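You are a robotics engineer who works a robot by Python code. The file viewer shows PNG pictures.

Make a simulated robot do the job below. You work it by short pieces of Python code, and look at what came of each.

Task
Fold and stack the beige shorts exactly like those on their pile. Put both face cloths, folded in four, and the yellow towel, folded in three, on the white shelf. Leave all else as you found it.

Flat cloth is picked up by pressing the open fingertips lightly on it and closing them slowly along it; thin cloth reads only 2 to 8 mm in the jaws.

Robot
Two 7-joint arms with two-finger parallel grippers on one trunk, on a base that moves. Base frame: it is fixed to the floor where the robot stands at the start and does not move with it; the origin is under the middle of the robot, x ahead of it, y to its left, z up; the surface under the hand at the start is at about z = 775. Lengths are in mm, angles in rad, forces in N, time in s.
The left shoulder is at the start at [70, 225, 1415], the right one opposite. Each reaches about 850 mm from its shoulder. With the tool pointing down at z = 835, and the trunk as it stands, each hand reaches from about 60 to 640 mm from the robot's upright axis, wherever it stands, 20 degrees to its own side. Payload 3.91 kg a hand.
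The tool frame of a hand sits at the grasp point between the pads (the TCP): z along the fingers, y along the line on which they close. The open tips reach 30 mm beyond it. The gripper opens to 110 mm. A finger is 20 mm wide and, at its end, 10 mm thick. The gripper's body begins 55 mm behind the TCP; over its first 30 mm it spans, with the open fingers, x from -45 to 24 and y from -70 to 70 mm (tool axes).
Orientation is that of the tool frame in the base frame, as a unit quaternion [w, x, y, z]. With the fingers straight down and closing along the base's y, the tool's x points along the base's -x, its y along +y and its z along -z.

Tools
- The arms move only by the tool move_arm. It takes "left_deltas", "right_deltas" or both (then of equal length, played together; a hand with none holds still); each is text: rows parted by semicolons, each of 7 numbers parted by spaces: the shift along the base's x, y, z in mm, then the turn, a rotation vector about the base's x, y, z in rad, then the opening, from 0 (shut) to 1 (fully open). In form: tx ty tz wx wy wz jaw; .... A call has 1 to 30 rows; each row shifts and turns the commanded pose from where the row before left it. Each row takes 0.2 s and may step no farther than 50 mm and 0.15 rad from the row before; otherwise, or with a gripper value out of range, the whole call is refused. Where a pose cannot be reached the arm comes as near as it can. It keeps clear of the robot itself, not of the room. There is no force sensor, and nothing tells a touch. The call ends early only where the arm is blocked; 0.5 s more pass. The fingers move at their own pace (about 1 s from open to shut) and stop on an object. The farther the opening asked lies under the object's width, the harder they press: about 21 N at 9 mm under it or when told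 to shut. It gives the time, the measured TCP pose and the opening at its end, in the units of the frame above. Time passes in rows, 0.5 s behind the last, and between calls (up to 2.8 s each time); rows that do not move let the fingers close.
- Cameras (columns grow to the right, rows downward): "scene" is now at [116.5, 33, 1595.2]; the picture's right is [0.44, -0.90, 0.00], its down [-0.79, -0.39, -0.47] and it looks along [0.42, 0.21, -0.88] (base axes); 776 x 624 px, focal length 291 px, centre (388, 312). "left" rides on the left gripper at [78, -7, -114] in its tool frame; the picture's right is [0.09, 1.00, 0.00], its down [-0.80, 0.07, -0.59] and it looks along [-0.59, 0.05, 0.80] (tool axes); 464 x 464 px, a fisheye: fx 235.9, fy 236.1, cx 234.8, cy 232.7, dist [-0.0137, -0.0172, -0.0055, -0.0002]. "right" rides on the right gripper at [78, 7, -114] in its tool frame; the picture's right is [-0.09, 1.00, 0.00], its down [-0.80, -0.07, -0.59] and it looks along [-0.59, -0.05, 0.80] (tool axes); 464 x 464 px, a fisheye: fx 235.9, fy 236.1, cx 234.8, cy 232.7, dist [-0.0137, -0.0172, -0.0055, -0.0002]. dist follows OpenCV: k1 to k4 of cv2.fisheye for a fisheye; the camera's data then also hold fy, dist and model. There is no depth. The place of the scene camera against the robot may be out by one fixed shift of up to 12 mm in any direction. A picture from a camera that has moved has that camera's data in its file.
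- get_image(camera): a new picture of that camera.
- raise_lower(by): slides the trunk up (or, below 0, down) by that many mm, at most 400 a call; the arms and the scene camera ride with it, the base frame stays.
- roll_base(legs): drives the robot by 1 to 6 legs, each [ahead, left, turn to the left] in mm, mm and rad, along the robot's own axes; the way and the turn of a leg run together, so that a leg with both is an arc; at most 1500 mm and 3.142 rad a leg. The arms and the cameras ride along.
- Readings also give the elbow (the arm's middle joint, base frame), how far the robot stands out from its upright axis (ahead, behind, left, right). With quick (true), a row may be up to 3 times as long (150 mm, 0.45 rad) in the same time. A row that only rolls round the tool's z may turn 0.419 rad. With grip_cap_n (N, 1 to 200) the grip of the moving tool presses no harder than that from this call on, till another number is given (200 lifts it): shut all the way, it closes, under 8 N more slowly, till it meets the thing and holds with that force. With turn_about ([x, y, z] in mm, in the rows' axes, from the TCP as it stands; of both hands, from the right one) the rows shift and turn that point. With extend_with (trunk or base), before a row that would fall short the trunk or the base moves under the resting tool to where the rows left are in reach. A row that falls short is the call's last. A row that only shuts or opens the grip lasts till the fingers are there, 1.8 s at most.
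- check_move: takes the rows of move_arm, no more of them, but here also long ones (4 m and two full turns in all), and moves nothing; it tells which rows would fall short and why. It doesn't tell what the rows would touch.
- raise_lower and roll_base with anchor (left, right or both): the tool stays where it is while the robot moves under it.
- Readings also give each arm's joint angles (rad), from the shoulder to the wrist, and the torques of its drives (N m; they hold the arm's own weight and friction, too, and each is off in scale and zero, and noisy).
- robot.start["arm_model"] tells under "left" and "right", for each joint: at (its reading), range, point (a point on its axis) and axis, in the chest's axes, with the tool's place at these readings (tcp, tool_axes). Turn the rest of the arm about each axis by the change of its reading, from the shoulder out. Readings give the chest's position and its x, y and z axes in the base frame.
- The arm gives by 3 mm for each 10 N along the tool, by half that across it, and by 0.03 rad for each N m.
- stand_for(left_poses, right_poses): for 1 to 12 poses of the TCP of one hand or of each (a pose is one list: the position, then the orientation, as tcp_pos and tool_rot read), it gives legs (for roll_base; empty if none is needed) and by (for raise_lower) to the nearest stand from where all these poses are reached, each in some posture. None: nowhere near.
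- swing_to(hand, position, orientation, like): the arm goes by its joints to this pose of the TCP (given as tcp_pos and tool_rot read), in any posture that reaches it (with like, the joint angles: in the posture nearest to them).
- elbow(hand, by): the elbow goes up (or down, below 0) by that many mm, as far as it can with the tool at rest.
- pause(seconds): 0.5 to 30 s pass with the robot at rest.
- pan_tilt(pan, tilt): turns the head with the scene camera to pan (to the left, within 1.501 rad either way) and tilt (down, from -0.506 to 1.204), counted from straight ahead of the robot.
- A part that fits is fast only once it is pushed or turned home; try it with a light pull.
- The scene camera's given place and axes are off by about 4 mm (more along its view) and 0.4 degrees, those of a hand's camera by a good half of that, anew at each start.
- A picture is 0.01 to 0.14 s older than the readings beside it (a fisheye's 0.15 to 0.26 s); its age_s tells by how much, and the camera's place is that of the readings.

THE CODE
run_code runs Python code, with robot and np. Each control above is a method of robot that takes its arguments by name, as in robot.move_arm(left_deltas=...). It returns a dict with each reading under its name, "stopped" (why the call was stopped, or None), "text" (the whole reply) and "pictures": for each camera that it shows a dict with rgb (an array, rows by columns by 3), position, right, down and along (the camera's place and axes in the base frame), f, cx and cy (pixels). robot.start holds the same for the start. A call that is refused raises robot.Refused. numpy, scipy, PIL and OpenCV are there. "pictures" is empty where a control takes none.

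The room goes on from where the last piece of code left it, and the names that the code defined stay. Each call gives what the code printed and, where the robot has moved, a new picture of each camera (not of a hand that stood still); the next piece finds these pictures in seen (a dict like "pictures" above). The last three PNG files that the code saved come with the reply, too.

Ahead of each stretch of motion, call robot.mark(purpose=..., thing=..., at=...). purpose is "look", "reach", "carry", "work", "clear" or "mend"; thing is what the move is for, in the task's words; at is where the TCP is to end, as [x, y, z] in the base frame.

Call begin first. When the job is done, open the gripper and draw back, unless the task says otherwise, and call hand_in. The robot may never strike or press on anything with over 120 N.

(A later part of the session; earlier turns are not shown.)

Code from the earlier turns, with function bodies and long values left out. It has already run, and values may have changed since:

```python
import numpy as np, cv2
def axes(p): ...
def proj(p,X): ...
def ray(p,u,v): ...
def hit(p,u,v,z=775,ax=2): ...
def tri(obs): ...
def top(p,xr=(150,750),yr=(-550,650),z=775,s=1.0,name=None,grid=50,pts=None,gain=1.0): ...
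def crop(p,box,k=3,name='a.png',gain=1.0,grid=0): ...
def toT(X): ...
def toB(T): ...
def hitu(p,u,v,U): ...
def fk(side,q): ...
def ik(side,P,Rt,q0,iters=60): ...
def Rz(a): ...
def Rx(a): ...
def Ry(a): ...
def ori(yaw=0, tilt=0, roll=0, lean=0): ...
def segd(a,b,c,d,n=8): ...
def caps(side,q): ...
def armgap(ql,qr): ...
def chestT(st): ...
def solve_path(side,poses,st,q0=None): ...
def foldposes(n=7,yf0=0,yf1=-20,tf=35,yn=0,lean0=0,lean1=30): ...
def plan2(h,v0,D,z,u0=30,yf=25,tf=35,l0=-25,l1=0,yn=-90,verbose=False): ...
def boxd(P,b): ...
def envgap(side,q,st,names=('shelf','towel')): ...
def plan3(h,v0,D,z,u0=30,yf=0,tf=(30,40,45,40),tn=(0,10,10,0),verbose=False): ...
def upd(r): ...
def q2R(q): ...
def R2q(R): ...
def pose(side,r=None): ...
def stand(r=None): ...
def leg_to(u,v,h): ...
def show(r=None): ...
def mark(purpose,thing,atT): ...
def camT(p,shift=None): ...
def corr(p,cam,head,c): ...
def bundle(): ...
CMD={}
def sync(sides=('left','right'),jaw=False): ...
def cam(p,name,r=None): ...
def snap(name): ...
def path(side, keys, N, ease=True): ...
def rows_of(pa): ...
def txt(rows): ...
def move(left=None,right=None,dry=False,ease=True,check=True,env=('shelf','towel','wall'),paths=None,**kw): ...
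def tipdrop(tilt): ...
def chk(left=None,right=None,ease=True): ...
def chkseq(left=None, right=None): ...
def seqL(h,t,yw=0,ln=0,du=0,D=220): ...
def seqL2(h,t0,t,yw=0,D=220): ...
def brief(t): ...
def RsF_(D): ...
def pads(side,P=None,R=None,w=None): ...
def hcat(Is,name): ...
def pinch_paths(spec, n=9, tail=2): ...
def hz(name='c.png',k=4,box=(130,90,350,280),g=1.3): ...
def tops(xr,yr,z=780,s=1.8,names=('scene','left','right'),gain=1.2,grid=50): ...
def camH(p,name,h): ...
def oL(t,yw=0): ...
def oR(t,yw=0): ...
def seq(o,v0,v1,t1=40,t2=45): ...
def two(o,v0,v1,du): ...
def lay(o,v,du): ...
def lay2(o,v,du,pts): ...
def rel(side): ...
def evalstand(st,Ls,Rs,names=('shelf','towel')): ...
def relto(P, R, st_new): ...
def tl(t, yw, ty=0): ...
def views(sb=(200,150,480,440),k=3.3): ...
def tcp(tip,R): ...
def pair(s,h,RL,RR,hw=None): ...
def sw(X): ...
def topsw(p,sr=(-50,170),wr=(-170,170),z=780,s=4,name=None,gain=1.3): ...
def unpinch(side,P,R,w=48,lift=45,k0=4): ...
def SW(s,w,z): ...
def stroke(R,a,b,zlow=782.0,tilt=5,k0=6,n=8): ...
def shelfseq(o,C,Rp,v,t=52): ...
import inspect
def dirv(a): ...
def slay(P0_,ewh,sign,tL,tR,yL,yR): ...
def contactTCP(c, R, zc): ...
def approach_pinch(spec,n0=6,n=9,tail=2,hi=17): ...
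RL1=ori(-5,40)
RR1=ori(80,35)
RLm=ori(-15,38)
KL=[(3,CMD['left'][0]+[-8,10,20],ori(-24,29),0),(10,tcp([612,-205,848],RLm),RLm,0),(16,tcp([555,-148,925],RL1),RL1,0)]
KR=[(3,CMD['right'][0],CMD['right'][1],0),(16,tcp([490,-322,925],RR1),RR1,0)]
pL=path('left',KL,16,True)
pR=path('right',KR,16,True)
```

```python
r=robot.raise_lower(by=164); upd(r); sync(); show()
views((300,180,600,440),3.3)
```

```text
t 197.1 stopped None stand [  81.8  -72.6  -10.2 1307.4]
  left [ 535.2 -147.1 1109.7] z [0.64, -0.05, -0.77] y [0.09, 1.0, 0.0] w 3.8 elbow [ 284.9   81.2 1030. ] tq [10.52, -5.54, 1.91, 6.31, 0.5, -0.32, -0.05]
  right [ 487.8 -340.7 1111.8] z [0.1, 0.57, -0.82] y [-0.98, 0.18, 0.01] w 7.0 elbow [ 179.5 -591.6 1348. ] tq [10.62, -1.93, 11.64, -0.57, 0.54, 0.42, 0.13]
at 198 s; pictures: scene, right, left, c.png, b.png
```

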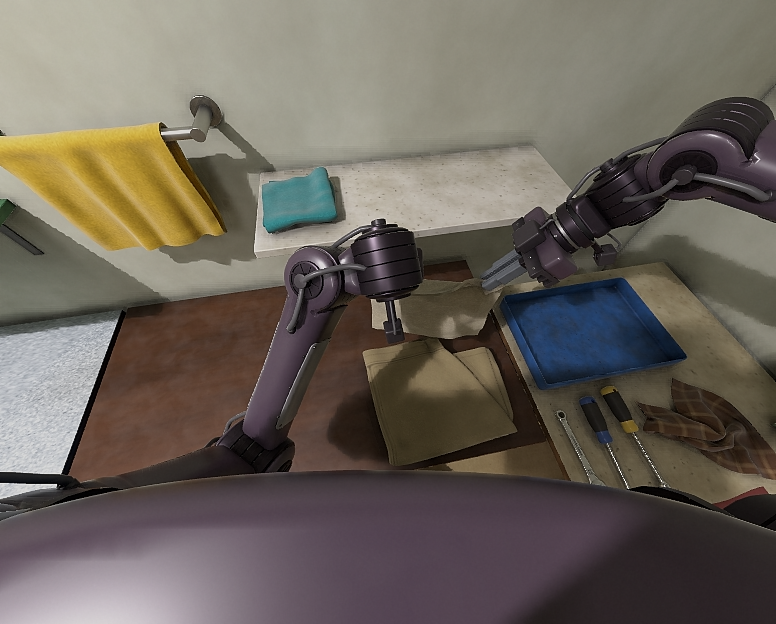

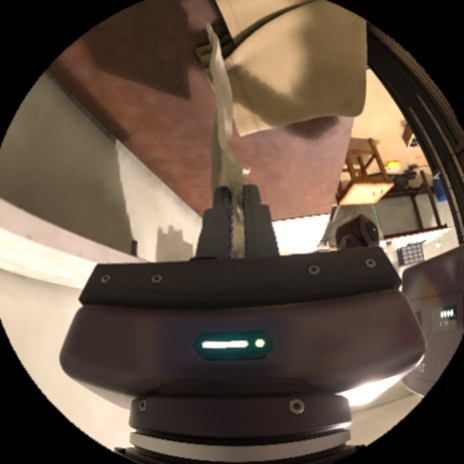

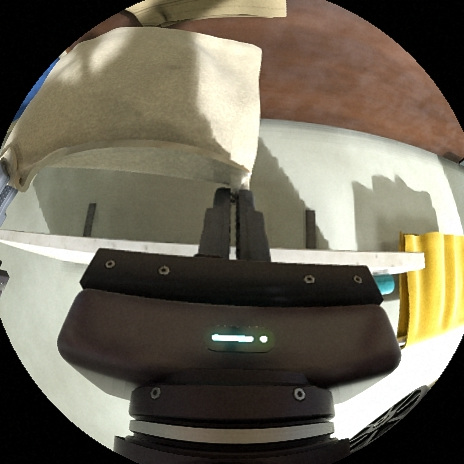

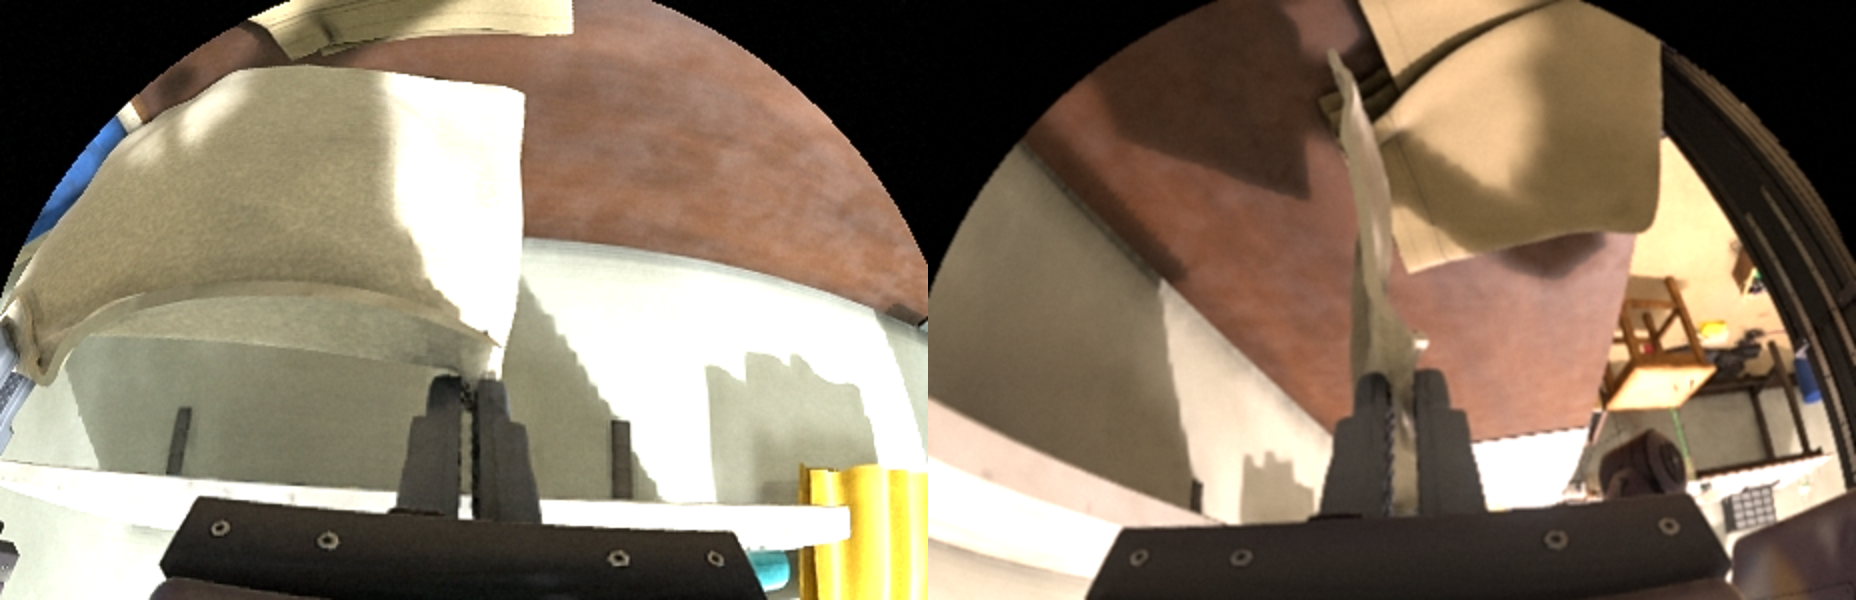

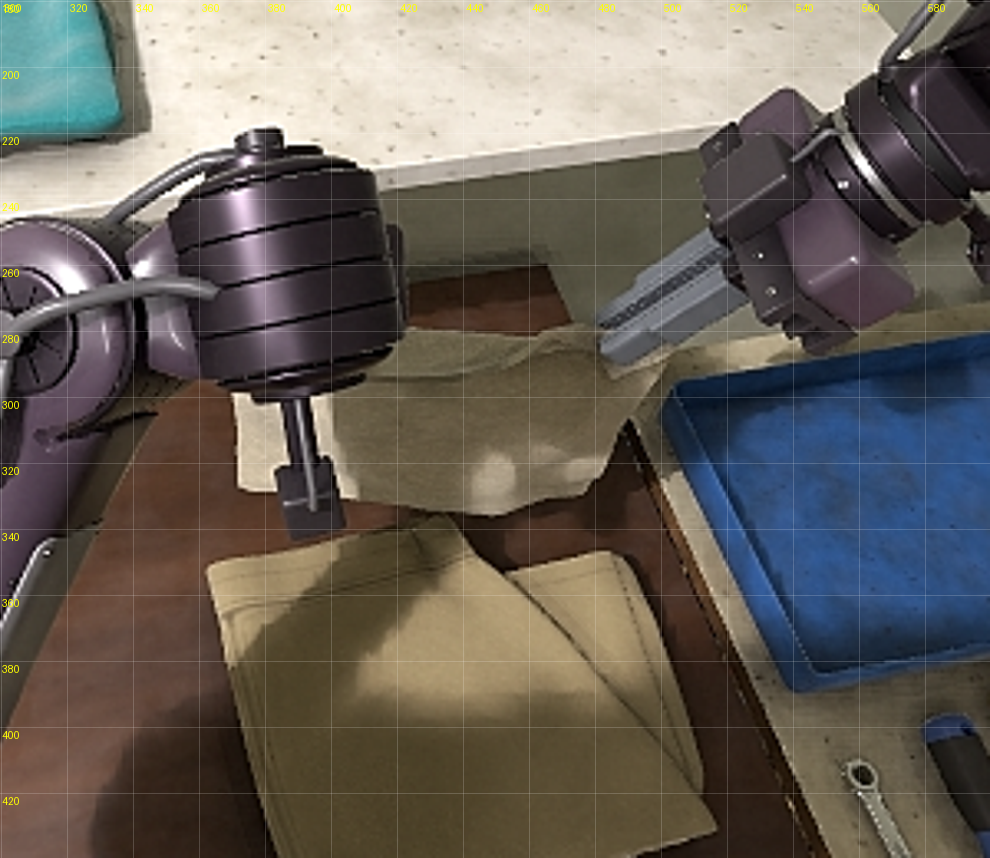

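```python
ps,pl,pr=snap('scene'),snap('left'),snap('right')
BL=tri([(ps,371.5,328),(pl,262,46)]); BR=tri([(ps,477,329),(pl,118,35.5),(pr,202,25)])
print(BL,BR,np.linalg.norm(BL[0]-BR[0]))
for s in('left','right'):
    P,R=pose(s); print(s,P+30*R[:,2])
HW=91
P0=np.array([410,150,0.]); dv=dirv(-45); ew=dirv(45)
def slayseq(P0_,tA=(32,35),tB=(25,30),tC=(10,15)):
    global P0; P0=np.array([P0_[0],P0_[1],0.])
    o=lambda t:(ori(0,t[0]),ori(90,t[1]))
    return [pair(-25,275,*o(tA)),pair(10,222,*o(tB)),pair(160,98,*o(tC)),pair(108,88,*o(tC)),pair(38,10,*o(tC))]
for P0_ in [(410,150),(425,130),(420,110)]:
    sq=slayseq(P0_,tC=(18,15))
    print(P0_,brief(chkseq([q[0] for q in sq],[q[1] for q in sq])), evalstand(stand(),[q[0] for q in sq],[q[1] for q in sq]))
```

```text
(array([ 557.6, -124.8,  870.7]), [0.7, 0.7]) (array([ 522.2, -360.3,  833. ]), [30.0, 30.4, 10.7]) 241.13933143112303
left [ 554.3 -148.7 1086.6]
right [ 490.7 -323.6 1087.3]
(410, 150) l[1,2,3,4,5] joint 4, 5 at its end  223.0,0.105 / r[1,2] the other arm 87.0,0.035 [(47, 0, 105, 181), (4, 0, 76, 151), (0, 0, 53, 38), (0, 0, 53, 90), (0, 0, 53, 183)]
(425, 130) l[1,2,3,4,5] joint 4, 5 at its end  195.0,0.087 / r[1,2] the other arm 63.0,0.017 [(43, 0, 106, 154), (0, 0, 74, 129), (0, 0, 53, 18), (0, 0, 53, 67), (0, 0, 53, 162)]
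(420, 110) l[1,2,3] the robot's body 195.0,0.087 / r[1,2] the other arm 16.0,0.0 [(54, 0, 111, 138), (4, 0, 75, 123), (0, 0, 53, 20), (0, 0, 53, 64), (0, 0, 53, 157)]
at 201 s; pictures: scene
```

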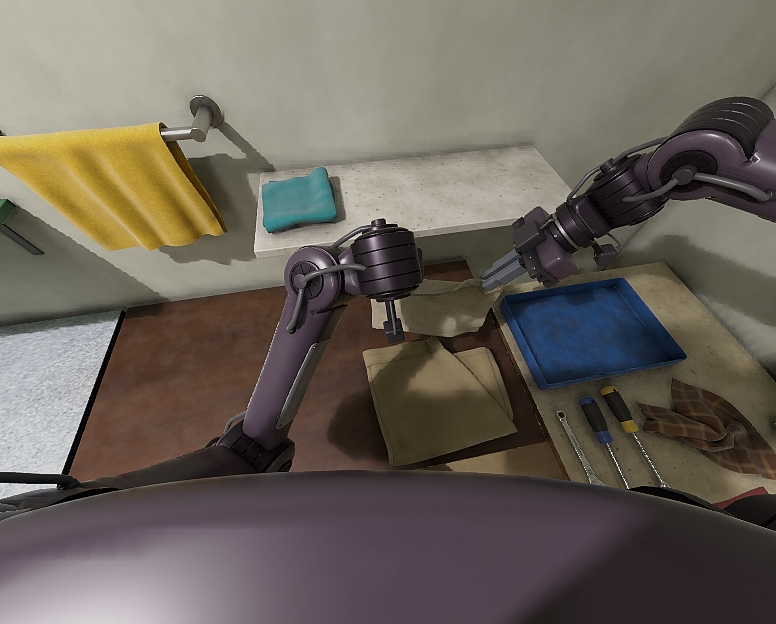

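```python
st=stand()
def virt(seq_,s2):
    dz_=s2[3]-stand()[3]
    return [relto(np.array(P)-[0,0,dz_],R,s2[:3]) for P,R in seq_]
for s2 in [(st[0],st[1],st[2],1420),(st[0],-20,-7,1400),(st[0],30,-7,1400),(st[0],30,-7,1340)]:
    for P0_ in [(425,130),(460,170),(490,200)]:
        sq=slayseq(P0_,tA=(25,35),tB=(20,30),tC=(15,15))
        print(np.round(s2),P0_,brief(chkseq(virt([q[0] for q in sq],s2),virt([q[1] for q in sq],s2))), [x[3] for x in evalstand(s2,[q[0] for q in sq],[q[1] for q in sq])])
```

```text
[  82.  -73.  -10. 1420.] (425, 130) l[3,4,5] the robot's body 171.0,0.087 [164, 122, 7, 57, 153]
[  82.  -73.  -10. 1420.] (460, 170) l[3,4,5] the robot's body 163.0,0.07 / r[5] the robot's body 44.0,0.0 [148, 112, 14, 63, 154]
[  82.  -73.  -10. 1420.] (490, 200) r[4,5] the robot's body 17.0,0.0 [109, 82, 10, 48, 137]
[  82.  -20.   -7. 1400.] (425, 130) ok [164, 122, 7, 57, 153]
[  82.  -20.   -7. 1400.] (460, 170) ok [137, 112, 14, 63, 154]
[  82.  -20.   -7. 1400.] (490, 200) ok [114, 89, 10, 49, 129]
[  82.   30.   -7. 1400.] (425, 130) ok [164, 122, 7, 57, 153]
[  82.   30.   -7. 1400.] (460, 170) ok [136, 112, 15, 63, 154]
[  82.   30.   -7. 1400.] (490, 200) ok [109, 82, 10, 49, 129]
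[  82.   30.   -7. 1340.] (425, 130) l[1,2] the robot's body 68.0,0.07 [148, 122, 7, 57, 153]
[  82.   30.   -7. 1340.] (460, 170) l[1,2] the robot's body 93.0,0.087 [136, 112, 15, 63, 154]
[  82.   30.   -7. 1340.] (490, 200) l[1,2,3] the robot's body 114.0,0.105 [109, 83, 10, 49, 129]
at 201 s; pictures: scene
```

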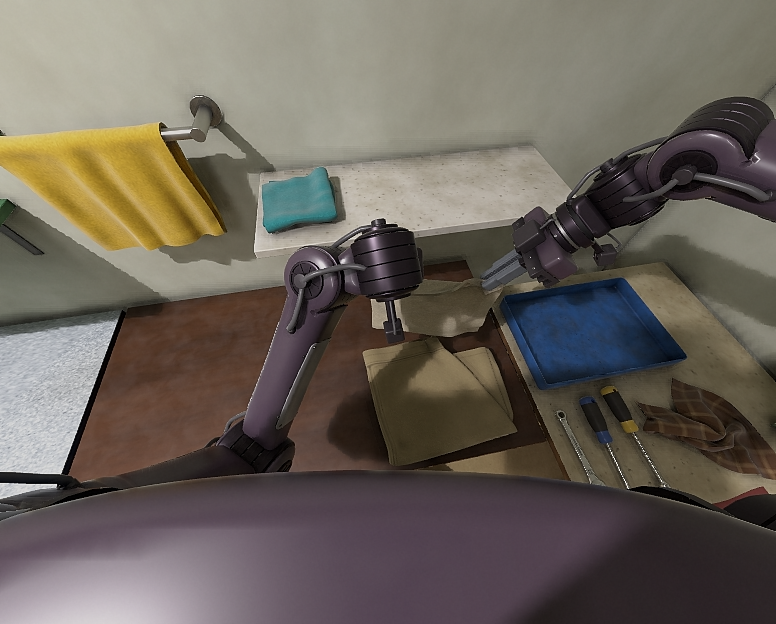

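```python
mark('carry','cream face cloth',[540,-50,1110])
upd(robot.raise_lower(by=93,anchor='both')); sync()
upd(robot.roll_base(legs=[leg_to(78,0,-7)])); sync(); show()
HW=91; P0=np.array([425,160,0.])
o=lambda a,c:(ori(0,a),ori(90,c))
A=pair(-25,265,*o(25,35)); B=pair(10,212,*o(22,30)); C=pair(160,92,*o(20,15))
KL=[(13,A[0][0],A[0][1],0),(16,B[0][0],B[0][1],0),(26,C[0][0],C[0][1],0)]
KR=[(13,A[1][0],A[1][1],0),(16,B[1][0],B[1][1],0),(26,C[1][0],C[1][1],0)]
move(KL,KR,dry=True)
def seps(KL,KR):
    N=int(max(KL[-1][0],KR[-1][0])); pL=path('left',KL,N,True); pR=path('right',KR,N,True)
    return [round(float(np.linalg.norm((a[0]+30*a[1][:,2])-(c[0]+30*c[1][:,2])))) for a,c in zip(pL,pR)]
print(seps(KL,KR))
```

```text
t 204.3 stopped None stand [  83.7    3.5   -6.7 1399.8]
  left [ 540.3  -46.5 1110.5] z [0.64, -0.02, -0.77] y [0.03, 1.0, 0.0] w 3.8 elbow [ 299.4  240.8 1127. ] tq [10.84, -3.47, 3.47, 6.3, 0.7, -0.49, 0.05]
  right [ 503.4 -242.7 1113. ] z [0.06, 0.57, -0.82] y [-0.99, 0.12, 0.0] w 7.0 elbow [ 226.7 -511.6 1419. ] tq [10.67, -0.57, 10.86, -0.24, 0.47, 0.41, 0.07]
left max step 34.7 0.027 rows 26
right max step 43.3 0.036 rows 26
left ik err 0.5 env {'shelf': 27, 'towel': 135, 'wall': 208} q end [0.01, 0.21, -0.33, 1.6, -0.12, -1.22, 0.61]
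right ik err 0.3 env {'shelf': 37, 'towel': 263, 'wall': 244} q end [0.87, 0.35, -1.47, 1.43, -1.08, -0.44, 0.73]
arm gap 51
every row is in reach
[187, 186, 185, 184, 182, 181, 180, 179, 179, 180, 181, 181, 182, 182, 182, 182, 182, 182, 182, 182, 182, 182, 182, 182, 182, 182, 182]
at 205 s; pictures: scene, right, left
```

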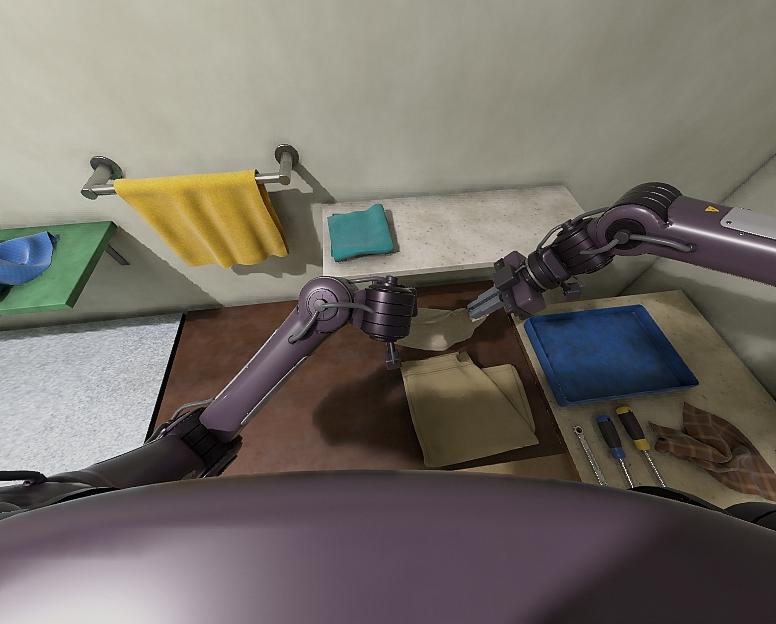

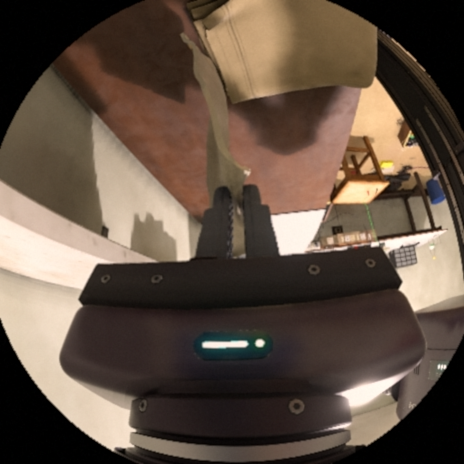

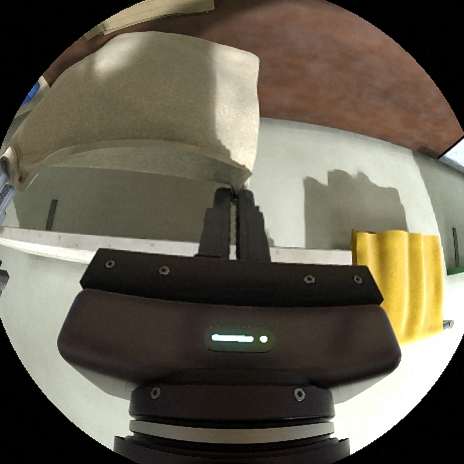

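```python
mark('carry','cream face cloth',A[0][0])
r=move([(15,A[0][0],A[0][1],0)],[(15,A[1][0],A[1][1],0)])
mark('work','cream face cloth',C[0][0])
r=move([(5,B[0][0],B[0][1],0),(16,C[0][0],C[0][1],0)],[(5,B[1][0],B[1][1],0),(16,C[1][0],C[1][1],0)])
hz('c.png',box=(0,0,464,300),k=2.0,g=1.1)
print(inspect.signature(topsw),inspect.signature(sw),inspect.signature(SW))
top(snap('scene'),xr=(280,680),yr=(-100,320),z=778,s=2.2,name='a.png',grid=50,gain=1.3)
```

```text
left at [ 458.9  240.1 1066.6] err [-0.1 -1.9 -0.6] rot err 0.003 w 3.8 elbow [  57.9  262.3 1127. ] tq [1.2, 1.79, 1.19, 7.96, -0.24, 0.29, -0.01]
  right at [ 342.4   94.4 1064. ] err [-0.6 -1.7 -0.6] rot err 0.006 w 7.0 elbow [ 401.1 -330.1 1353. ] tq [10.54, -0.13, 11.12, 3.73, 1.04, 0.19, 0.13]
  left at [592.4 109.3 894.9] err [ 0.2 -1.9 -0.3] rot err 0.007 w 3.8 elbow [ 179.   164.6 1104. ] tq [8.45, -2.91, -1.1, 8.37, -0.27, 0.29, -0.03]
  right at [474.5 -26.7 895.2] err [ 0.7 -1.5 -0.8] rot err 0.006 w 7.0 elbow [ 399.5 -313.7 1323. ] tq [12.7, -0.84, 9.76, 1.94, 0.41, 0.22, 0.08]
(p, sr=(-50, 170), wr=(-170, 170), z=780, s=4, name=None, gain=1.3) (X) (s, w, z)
at 215 s; pictures: scene, right, left, c.png, a.png
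```

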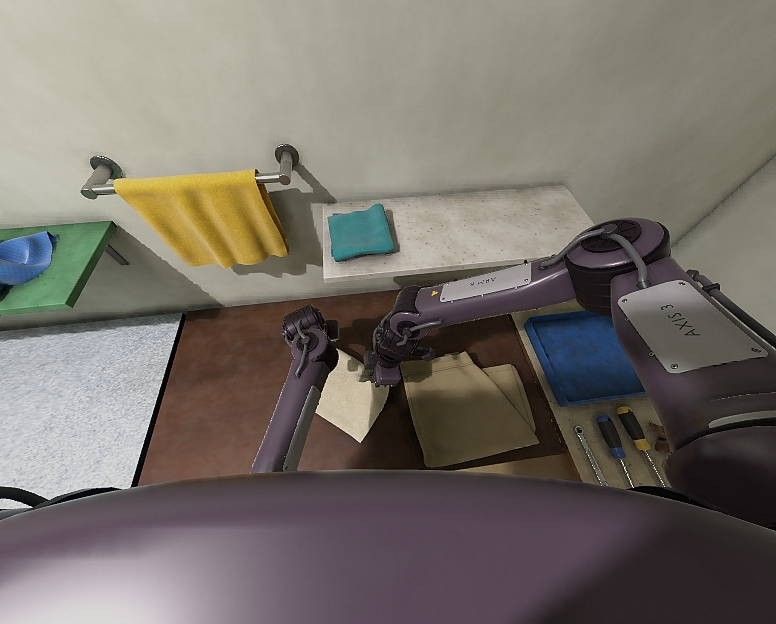

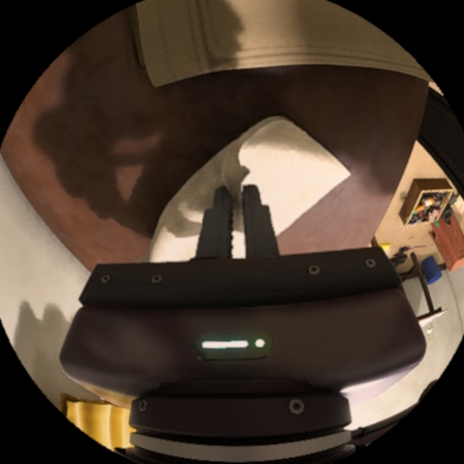

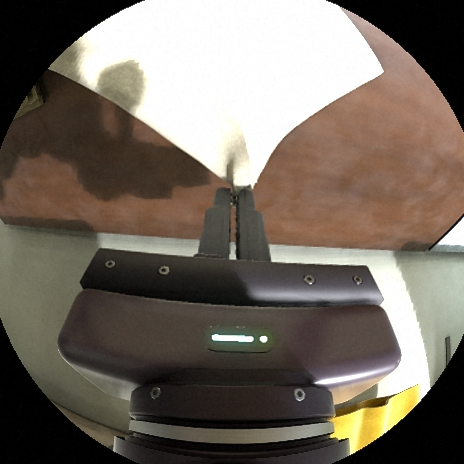

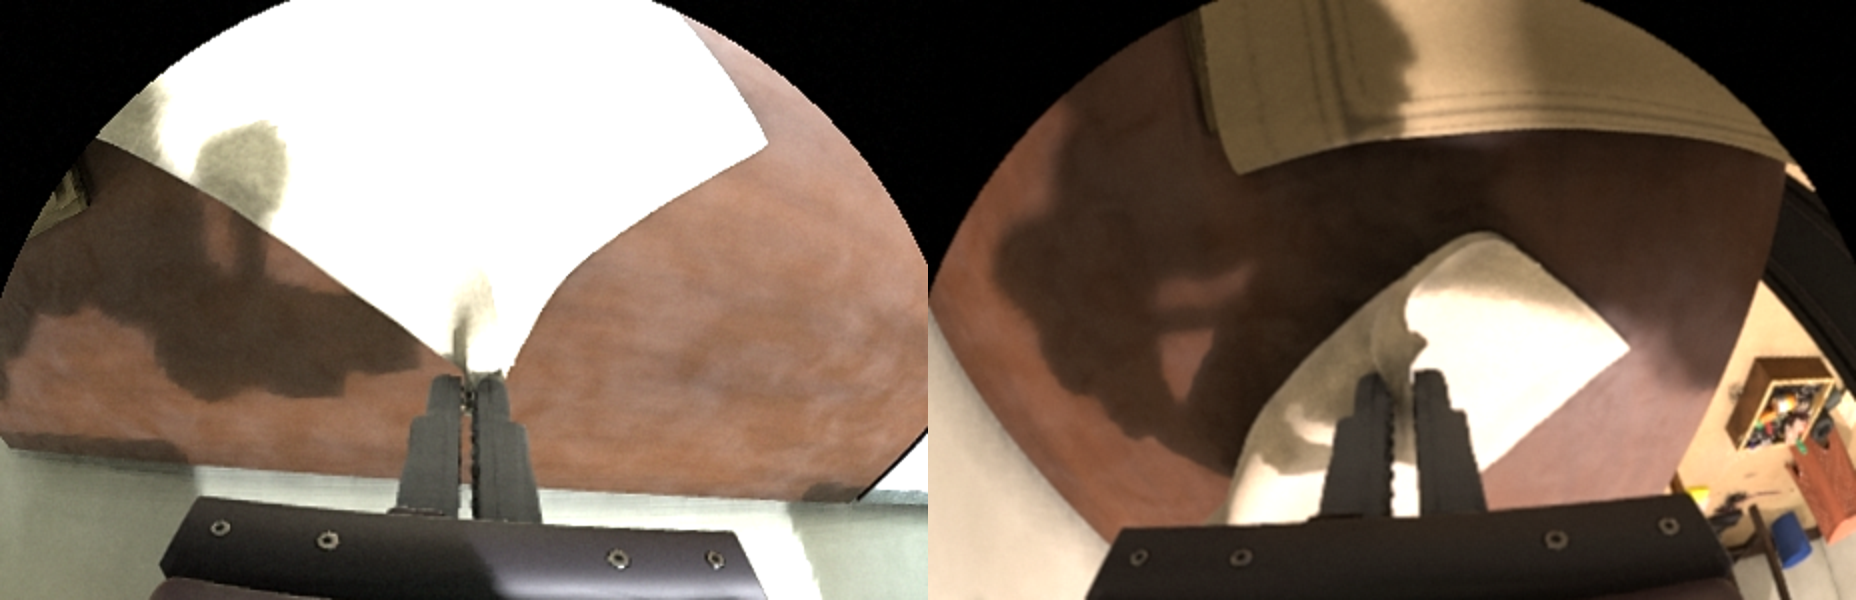

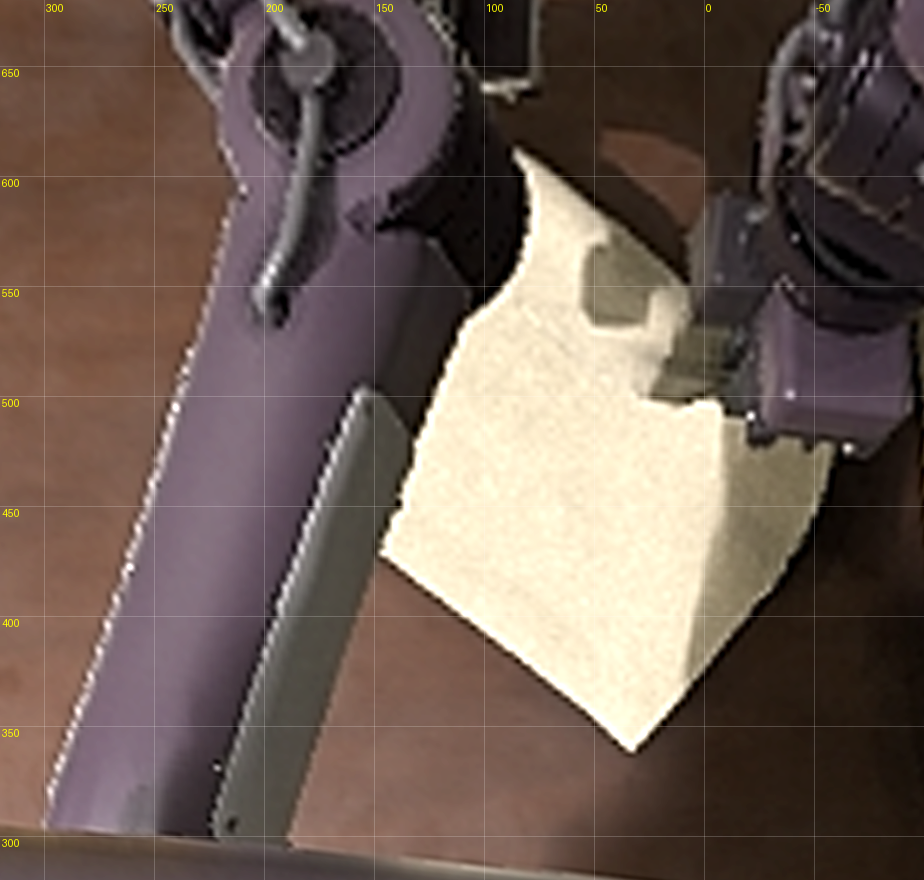

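```python
ps,pl,pr=snap('scene'),snap('left'),snap('right')
cL=hit(pl,383.5,71.5,778); cR=hit(pr,351,174,778); cRs=hit(ps,360.7,442.5,778)
print(cL,cR,cRs,sw(cL),sw(cR),sw(cRs),np.linalg.norm(cL-cR))
raw=robot.get_image(camera='left')['pictures']['left']
crop(raw,(30,0,400,230),3,'a.png',gain=0.8)
crop(pr,(130,100,370,270),4.5,'b.png',gain=0.95)
crop(ps,(300,320,430,450),7,'d.png',gain=1.0)
```

```text
[502.6 233.1 778. ] [338.   34.5 778. ] [338.4  30.9 778. ] [  3.2 106.6 778. ] [  27.2 -150.3  778. ] [  30.  -152.5  778. ] 257.9687005557771
at 215 s; pictures: a.png, b.png, d.png
```

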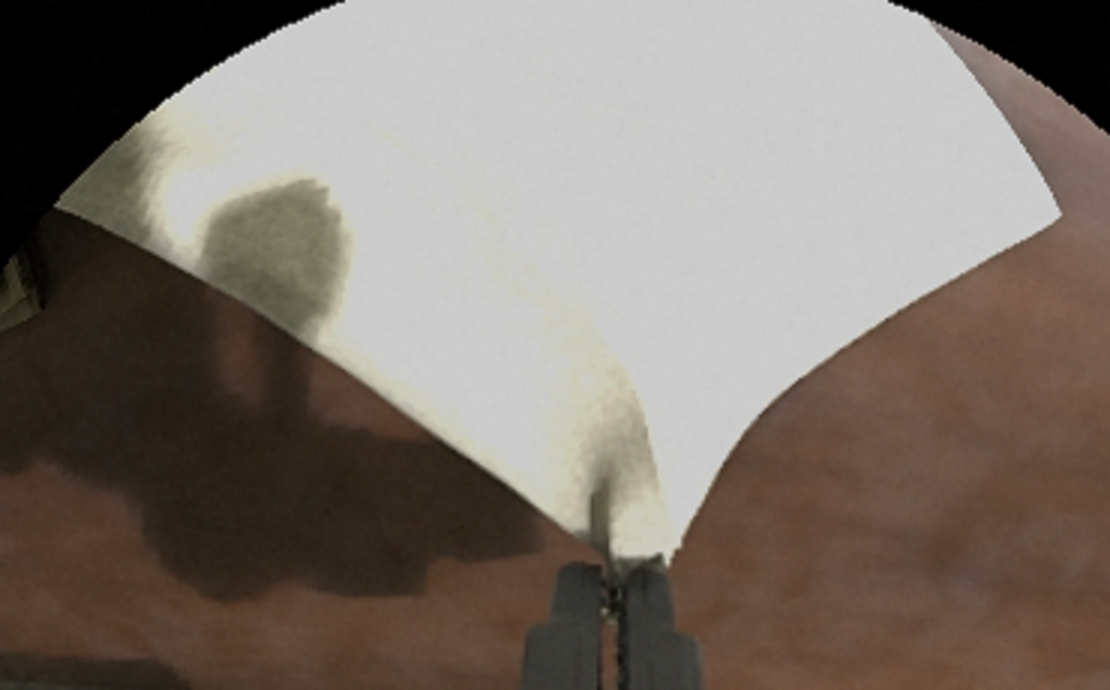

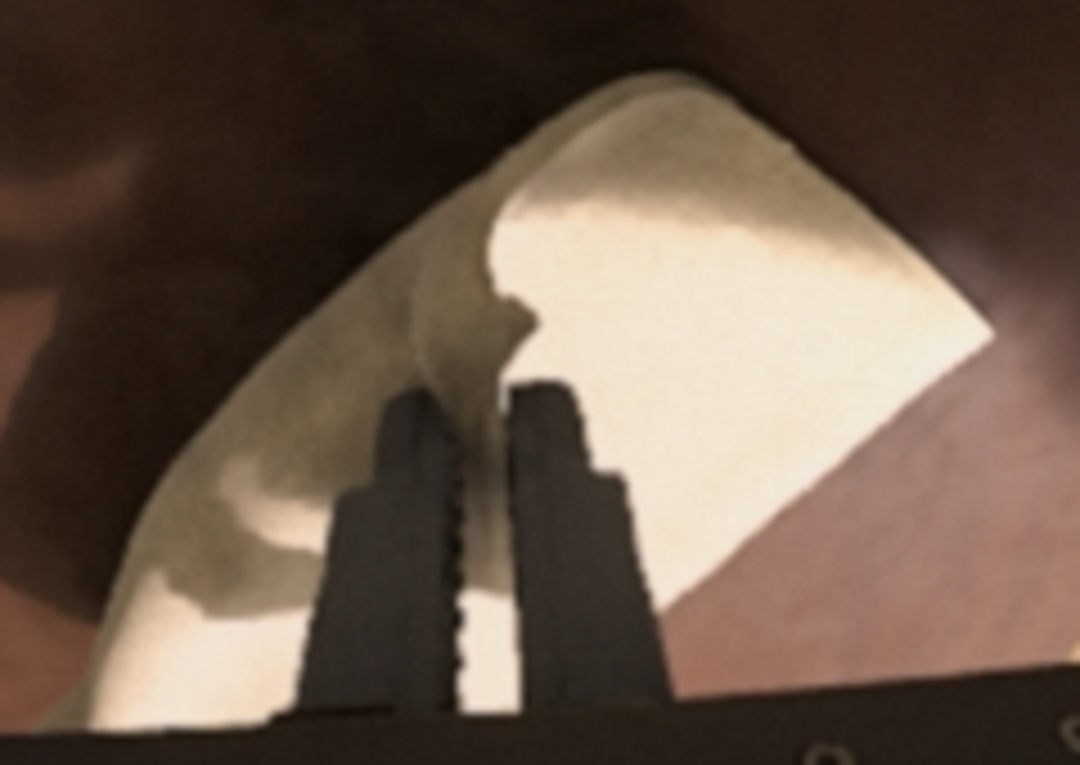

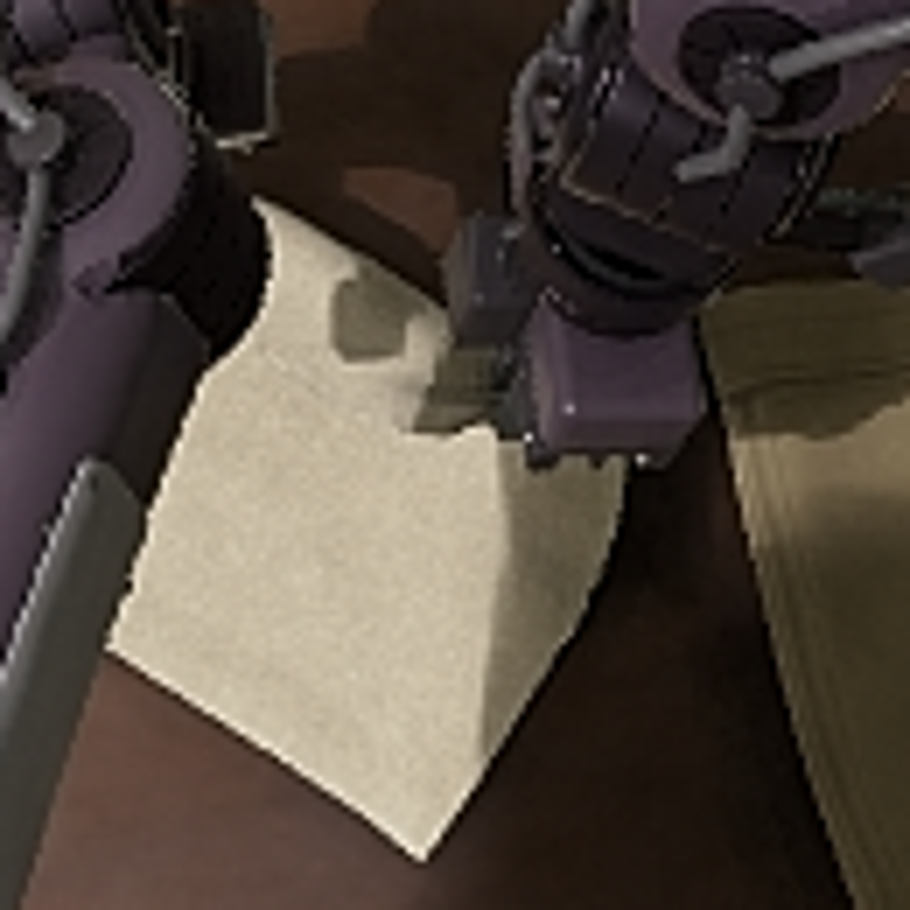

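```python
P0=np.array([420.3,133.3,0.]); ew=dirv(50.5); dv=dirv(-39.5)
RLc=ori(5,20); RRc=ori(95,20)
def TL(s,h,w=98.5): return tcp(P0+s*dv+w*ew+[0,0,775+h],RLc)
def TR(s,h,w=-82.5): return tcp(P0+s*dv+w*ew+[0,0,775+h],RRc)
KL=[(4,TL(108,86),RLc,0),(8,TL(68,58),RLc,0),(12,TL(39,41),RLc,0)]
KR=[(4,TR(115,80),RRc,0),(8,TR(81,58),RRc,0),(12,TR(53,41),RRc,0)]
print(seps(KL,KR)); mark('work','cream face cloth',KL[-1][1])
r=move(KL,KR)
hz('c.png',box=(60,0,420,260),k=2.6,g=0.9)
crop(snap('scene'),(280,320,430,460),6.5,'d.png',gain=1.0)
```

```text
[182, 182, 181, 181, 181, 182, 182, 181, 181, 182, 182, 182, 182]
  left at [504.  182.3 844.5] err [ 1.2 -1.3  0.3] rot err 0.005 w 3.8 elbow [  91.4  180.6 1114. ] tq [4.06, -1.91, -1.06, 7.9, -0.03, 0.37, 0.01]
  right at [409.4  24.8 843.9] err [-0.2 -0.9 -0.3] rot err 0.002 w 7.0 elbow [ 383.6 -291.2 1267. ] tq [11.58, -1.71, 9.1, 3.7, 0.58, 0.15, 0.08]
at 218 s; pictures: scene, right, left, c.png, d.png
```

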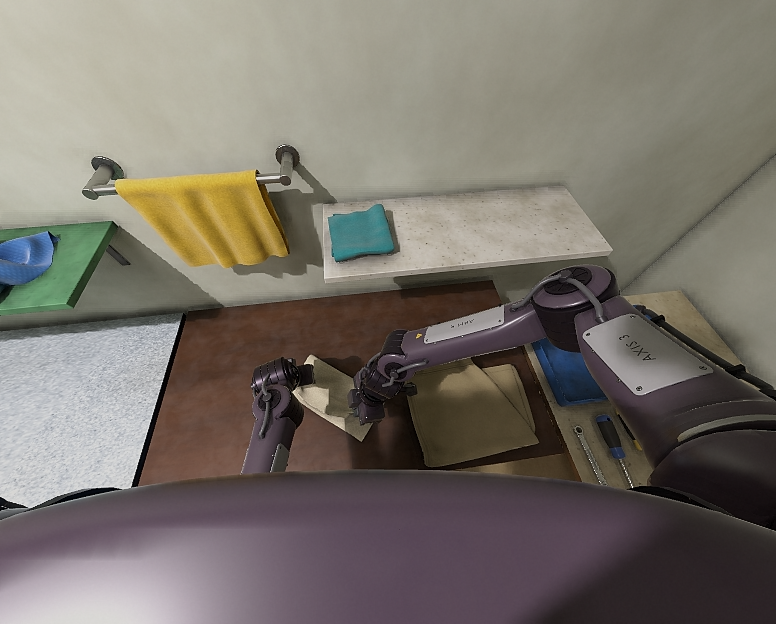

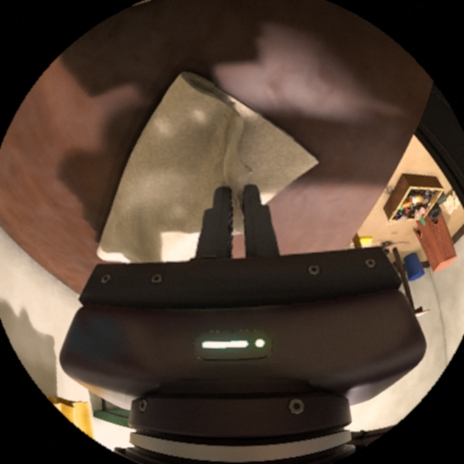

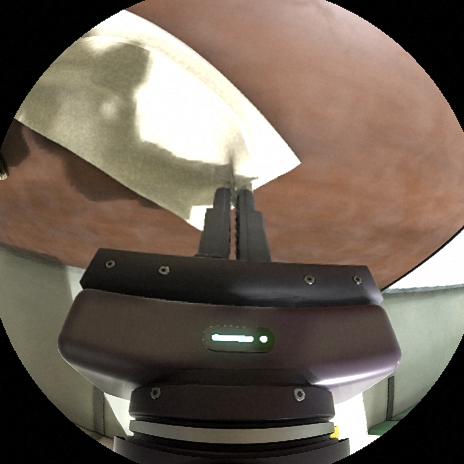

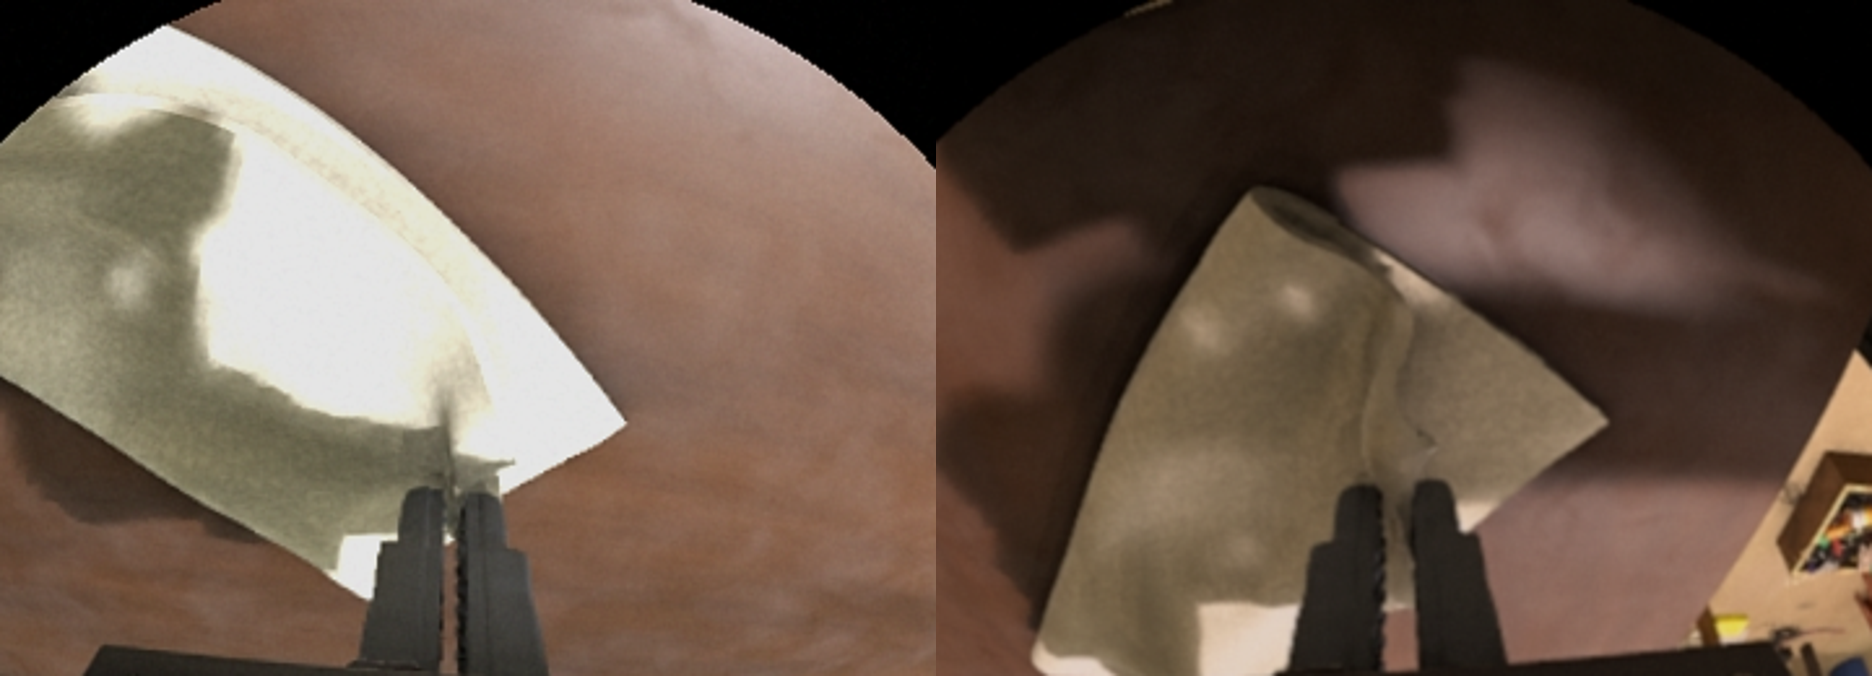

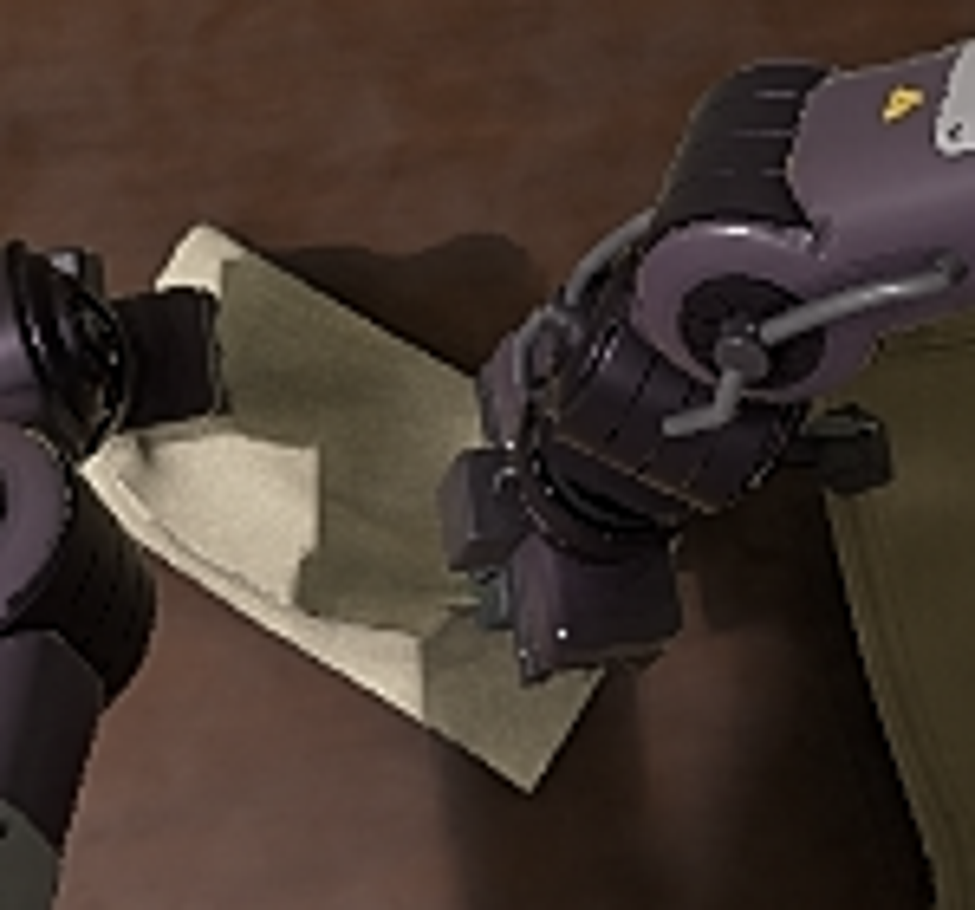

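```python
ps,pl,pr=snap('scene'),snap('left'),snap('right')
print('fold L',sw(tri([(ps,311,354.5),(pl,201,230),(pr,100,254)])[0]),sw(hit(pl,201,230,785)),sw(hit(ps,311,354.5,785)))
print('fold R',sw(hit(pr,183,73,785)))
print('free',sw(hit(pl,301,163,778)),sw(hit(pr,318.5,162.5,778)),sw(hit(ps,361.5,442,778)))
topsw(pl,sr=(-40,170),wr=(-160,160),z=782,s=3.2,name='a.png',gain=0.9)
topsw(pr,sr=(-40,170),wr=(-160,160),z=782,s=3.2,name='b.png',gain=1.4)
topsw(ps,sr=(-40,170),wr=(-160,160),z=782,s=3.2,name='d.png',gain=1.2)
```

```text
fold L [114.1 129.2 791.4] [121.9 137.4 785. ] [119.  131.5 785. ]
fold R [ 127.  -125.9  785. ]
free [ -4.7 128.8 778. ] [   0.5 -130.3  778. ] [   3.3 -132.1  778. ]
at 218 s; pictures: a.png, b.png, d.png
```

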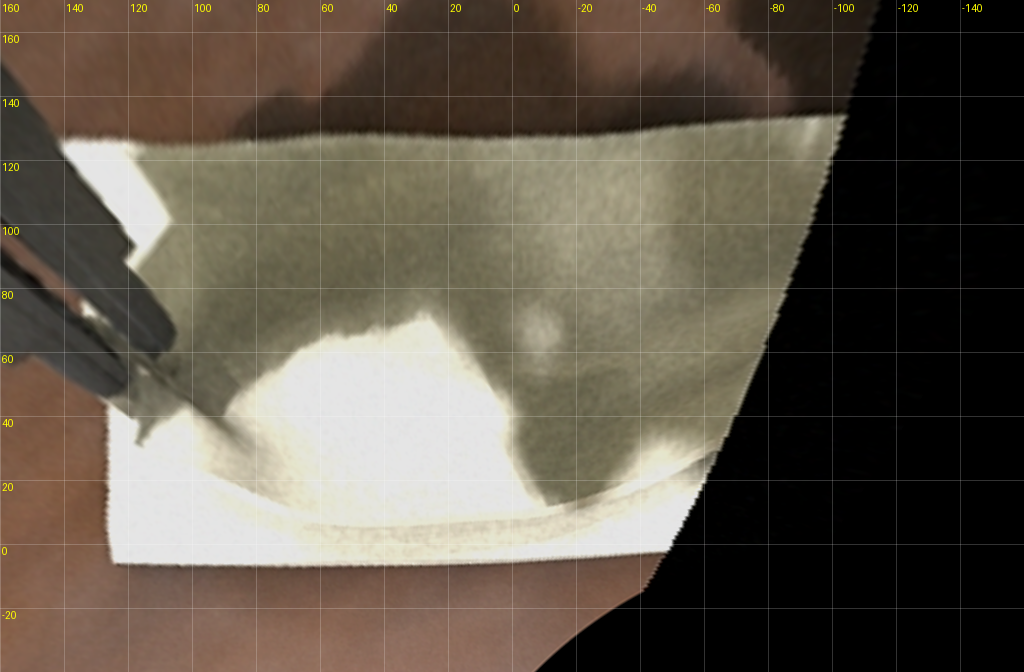

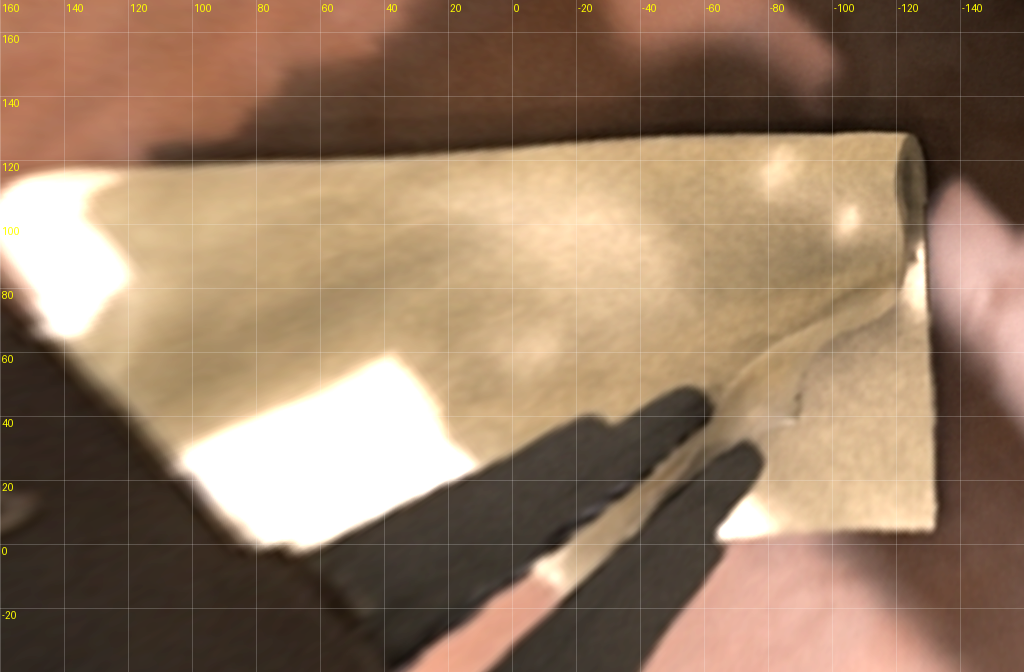

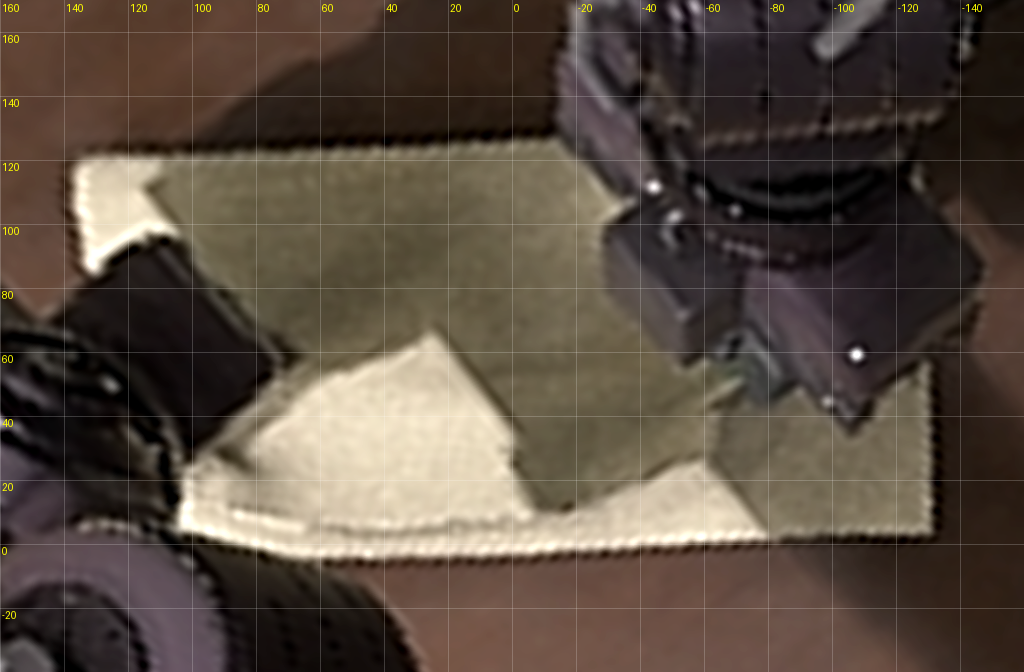

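```python
PL=TL(31,13.4); PR=TR(48,13.4)
mark('clear','cream face cloth',PL+[0,20,45])
r=move(unpinch('left',PL,RLc),unpinch('right',PR,RRc))
ps,pl,pr=snap('scene'),snap('left'),snap('right')
hz('c.png',box=(60,0,420,260),k=2.6,g=0.9)
topsw(ps,sr=(-40,170),wr=(-160,160),z=782,s=3.2,name='d.png',gain=1.2)
```

```text
left at [495.2 210.8 861.5] err [ 0.6 -1.8 -0.1] rot err 0.005 w 48.3 elbow [  76.3  194.9 1117. ] tq [3.71, -0.15, -0.34, 7.83, -0.03, 0.35, -0.04]
  right at [382.4  25.6 861.4] err [ 0.6 -1.2 -0.2] rot err 0.005 w 47.9 elbow [ 383.  -302.2 1272. ] tq [10.41, -1.92, 9.15, 3.9, 0.65, 0.31, 0.04]
at 222 s; pictures: scene, right, left, c.png, d.png
```

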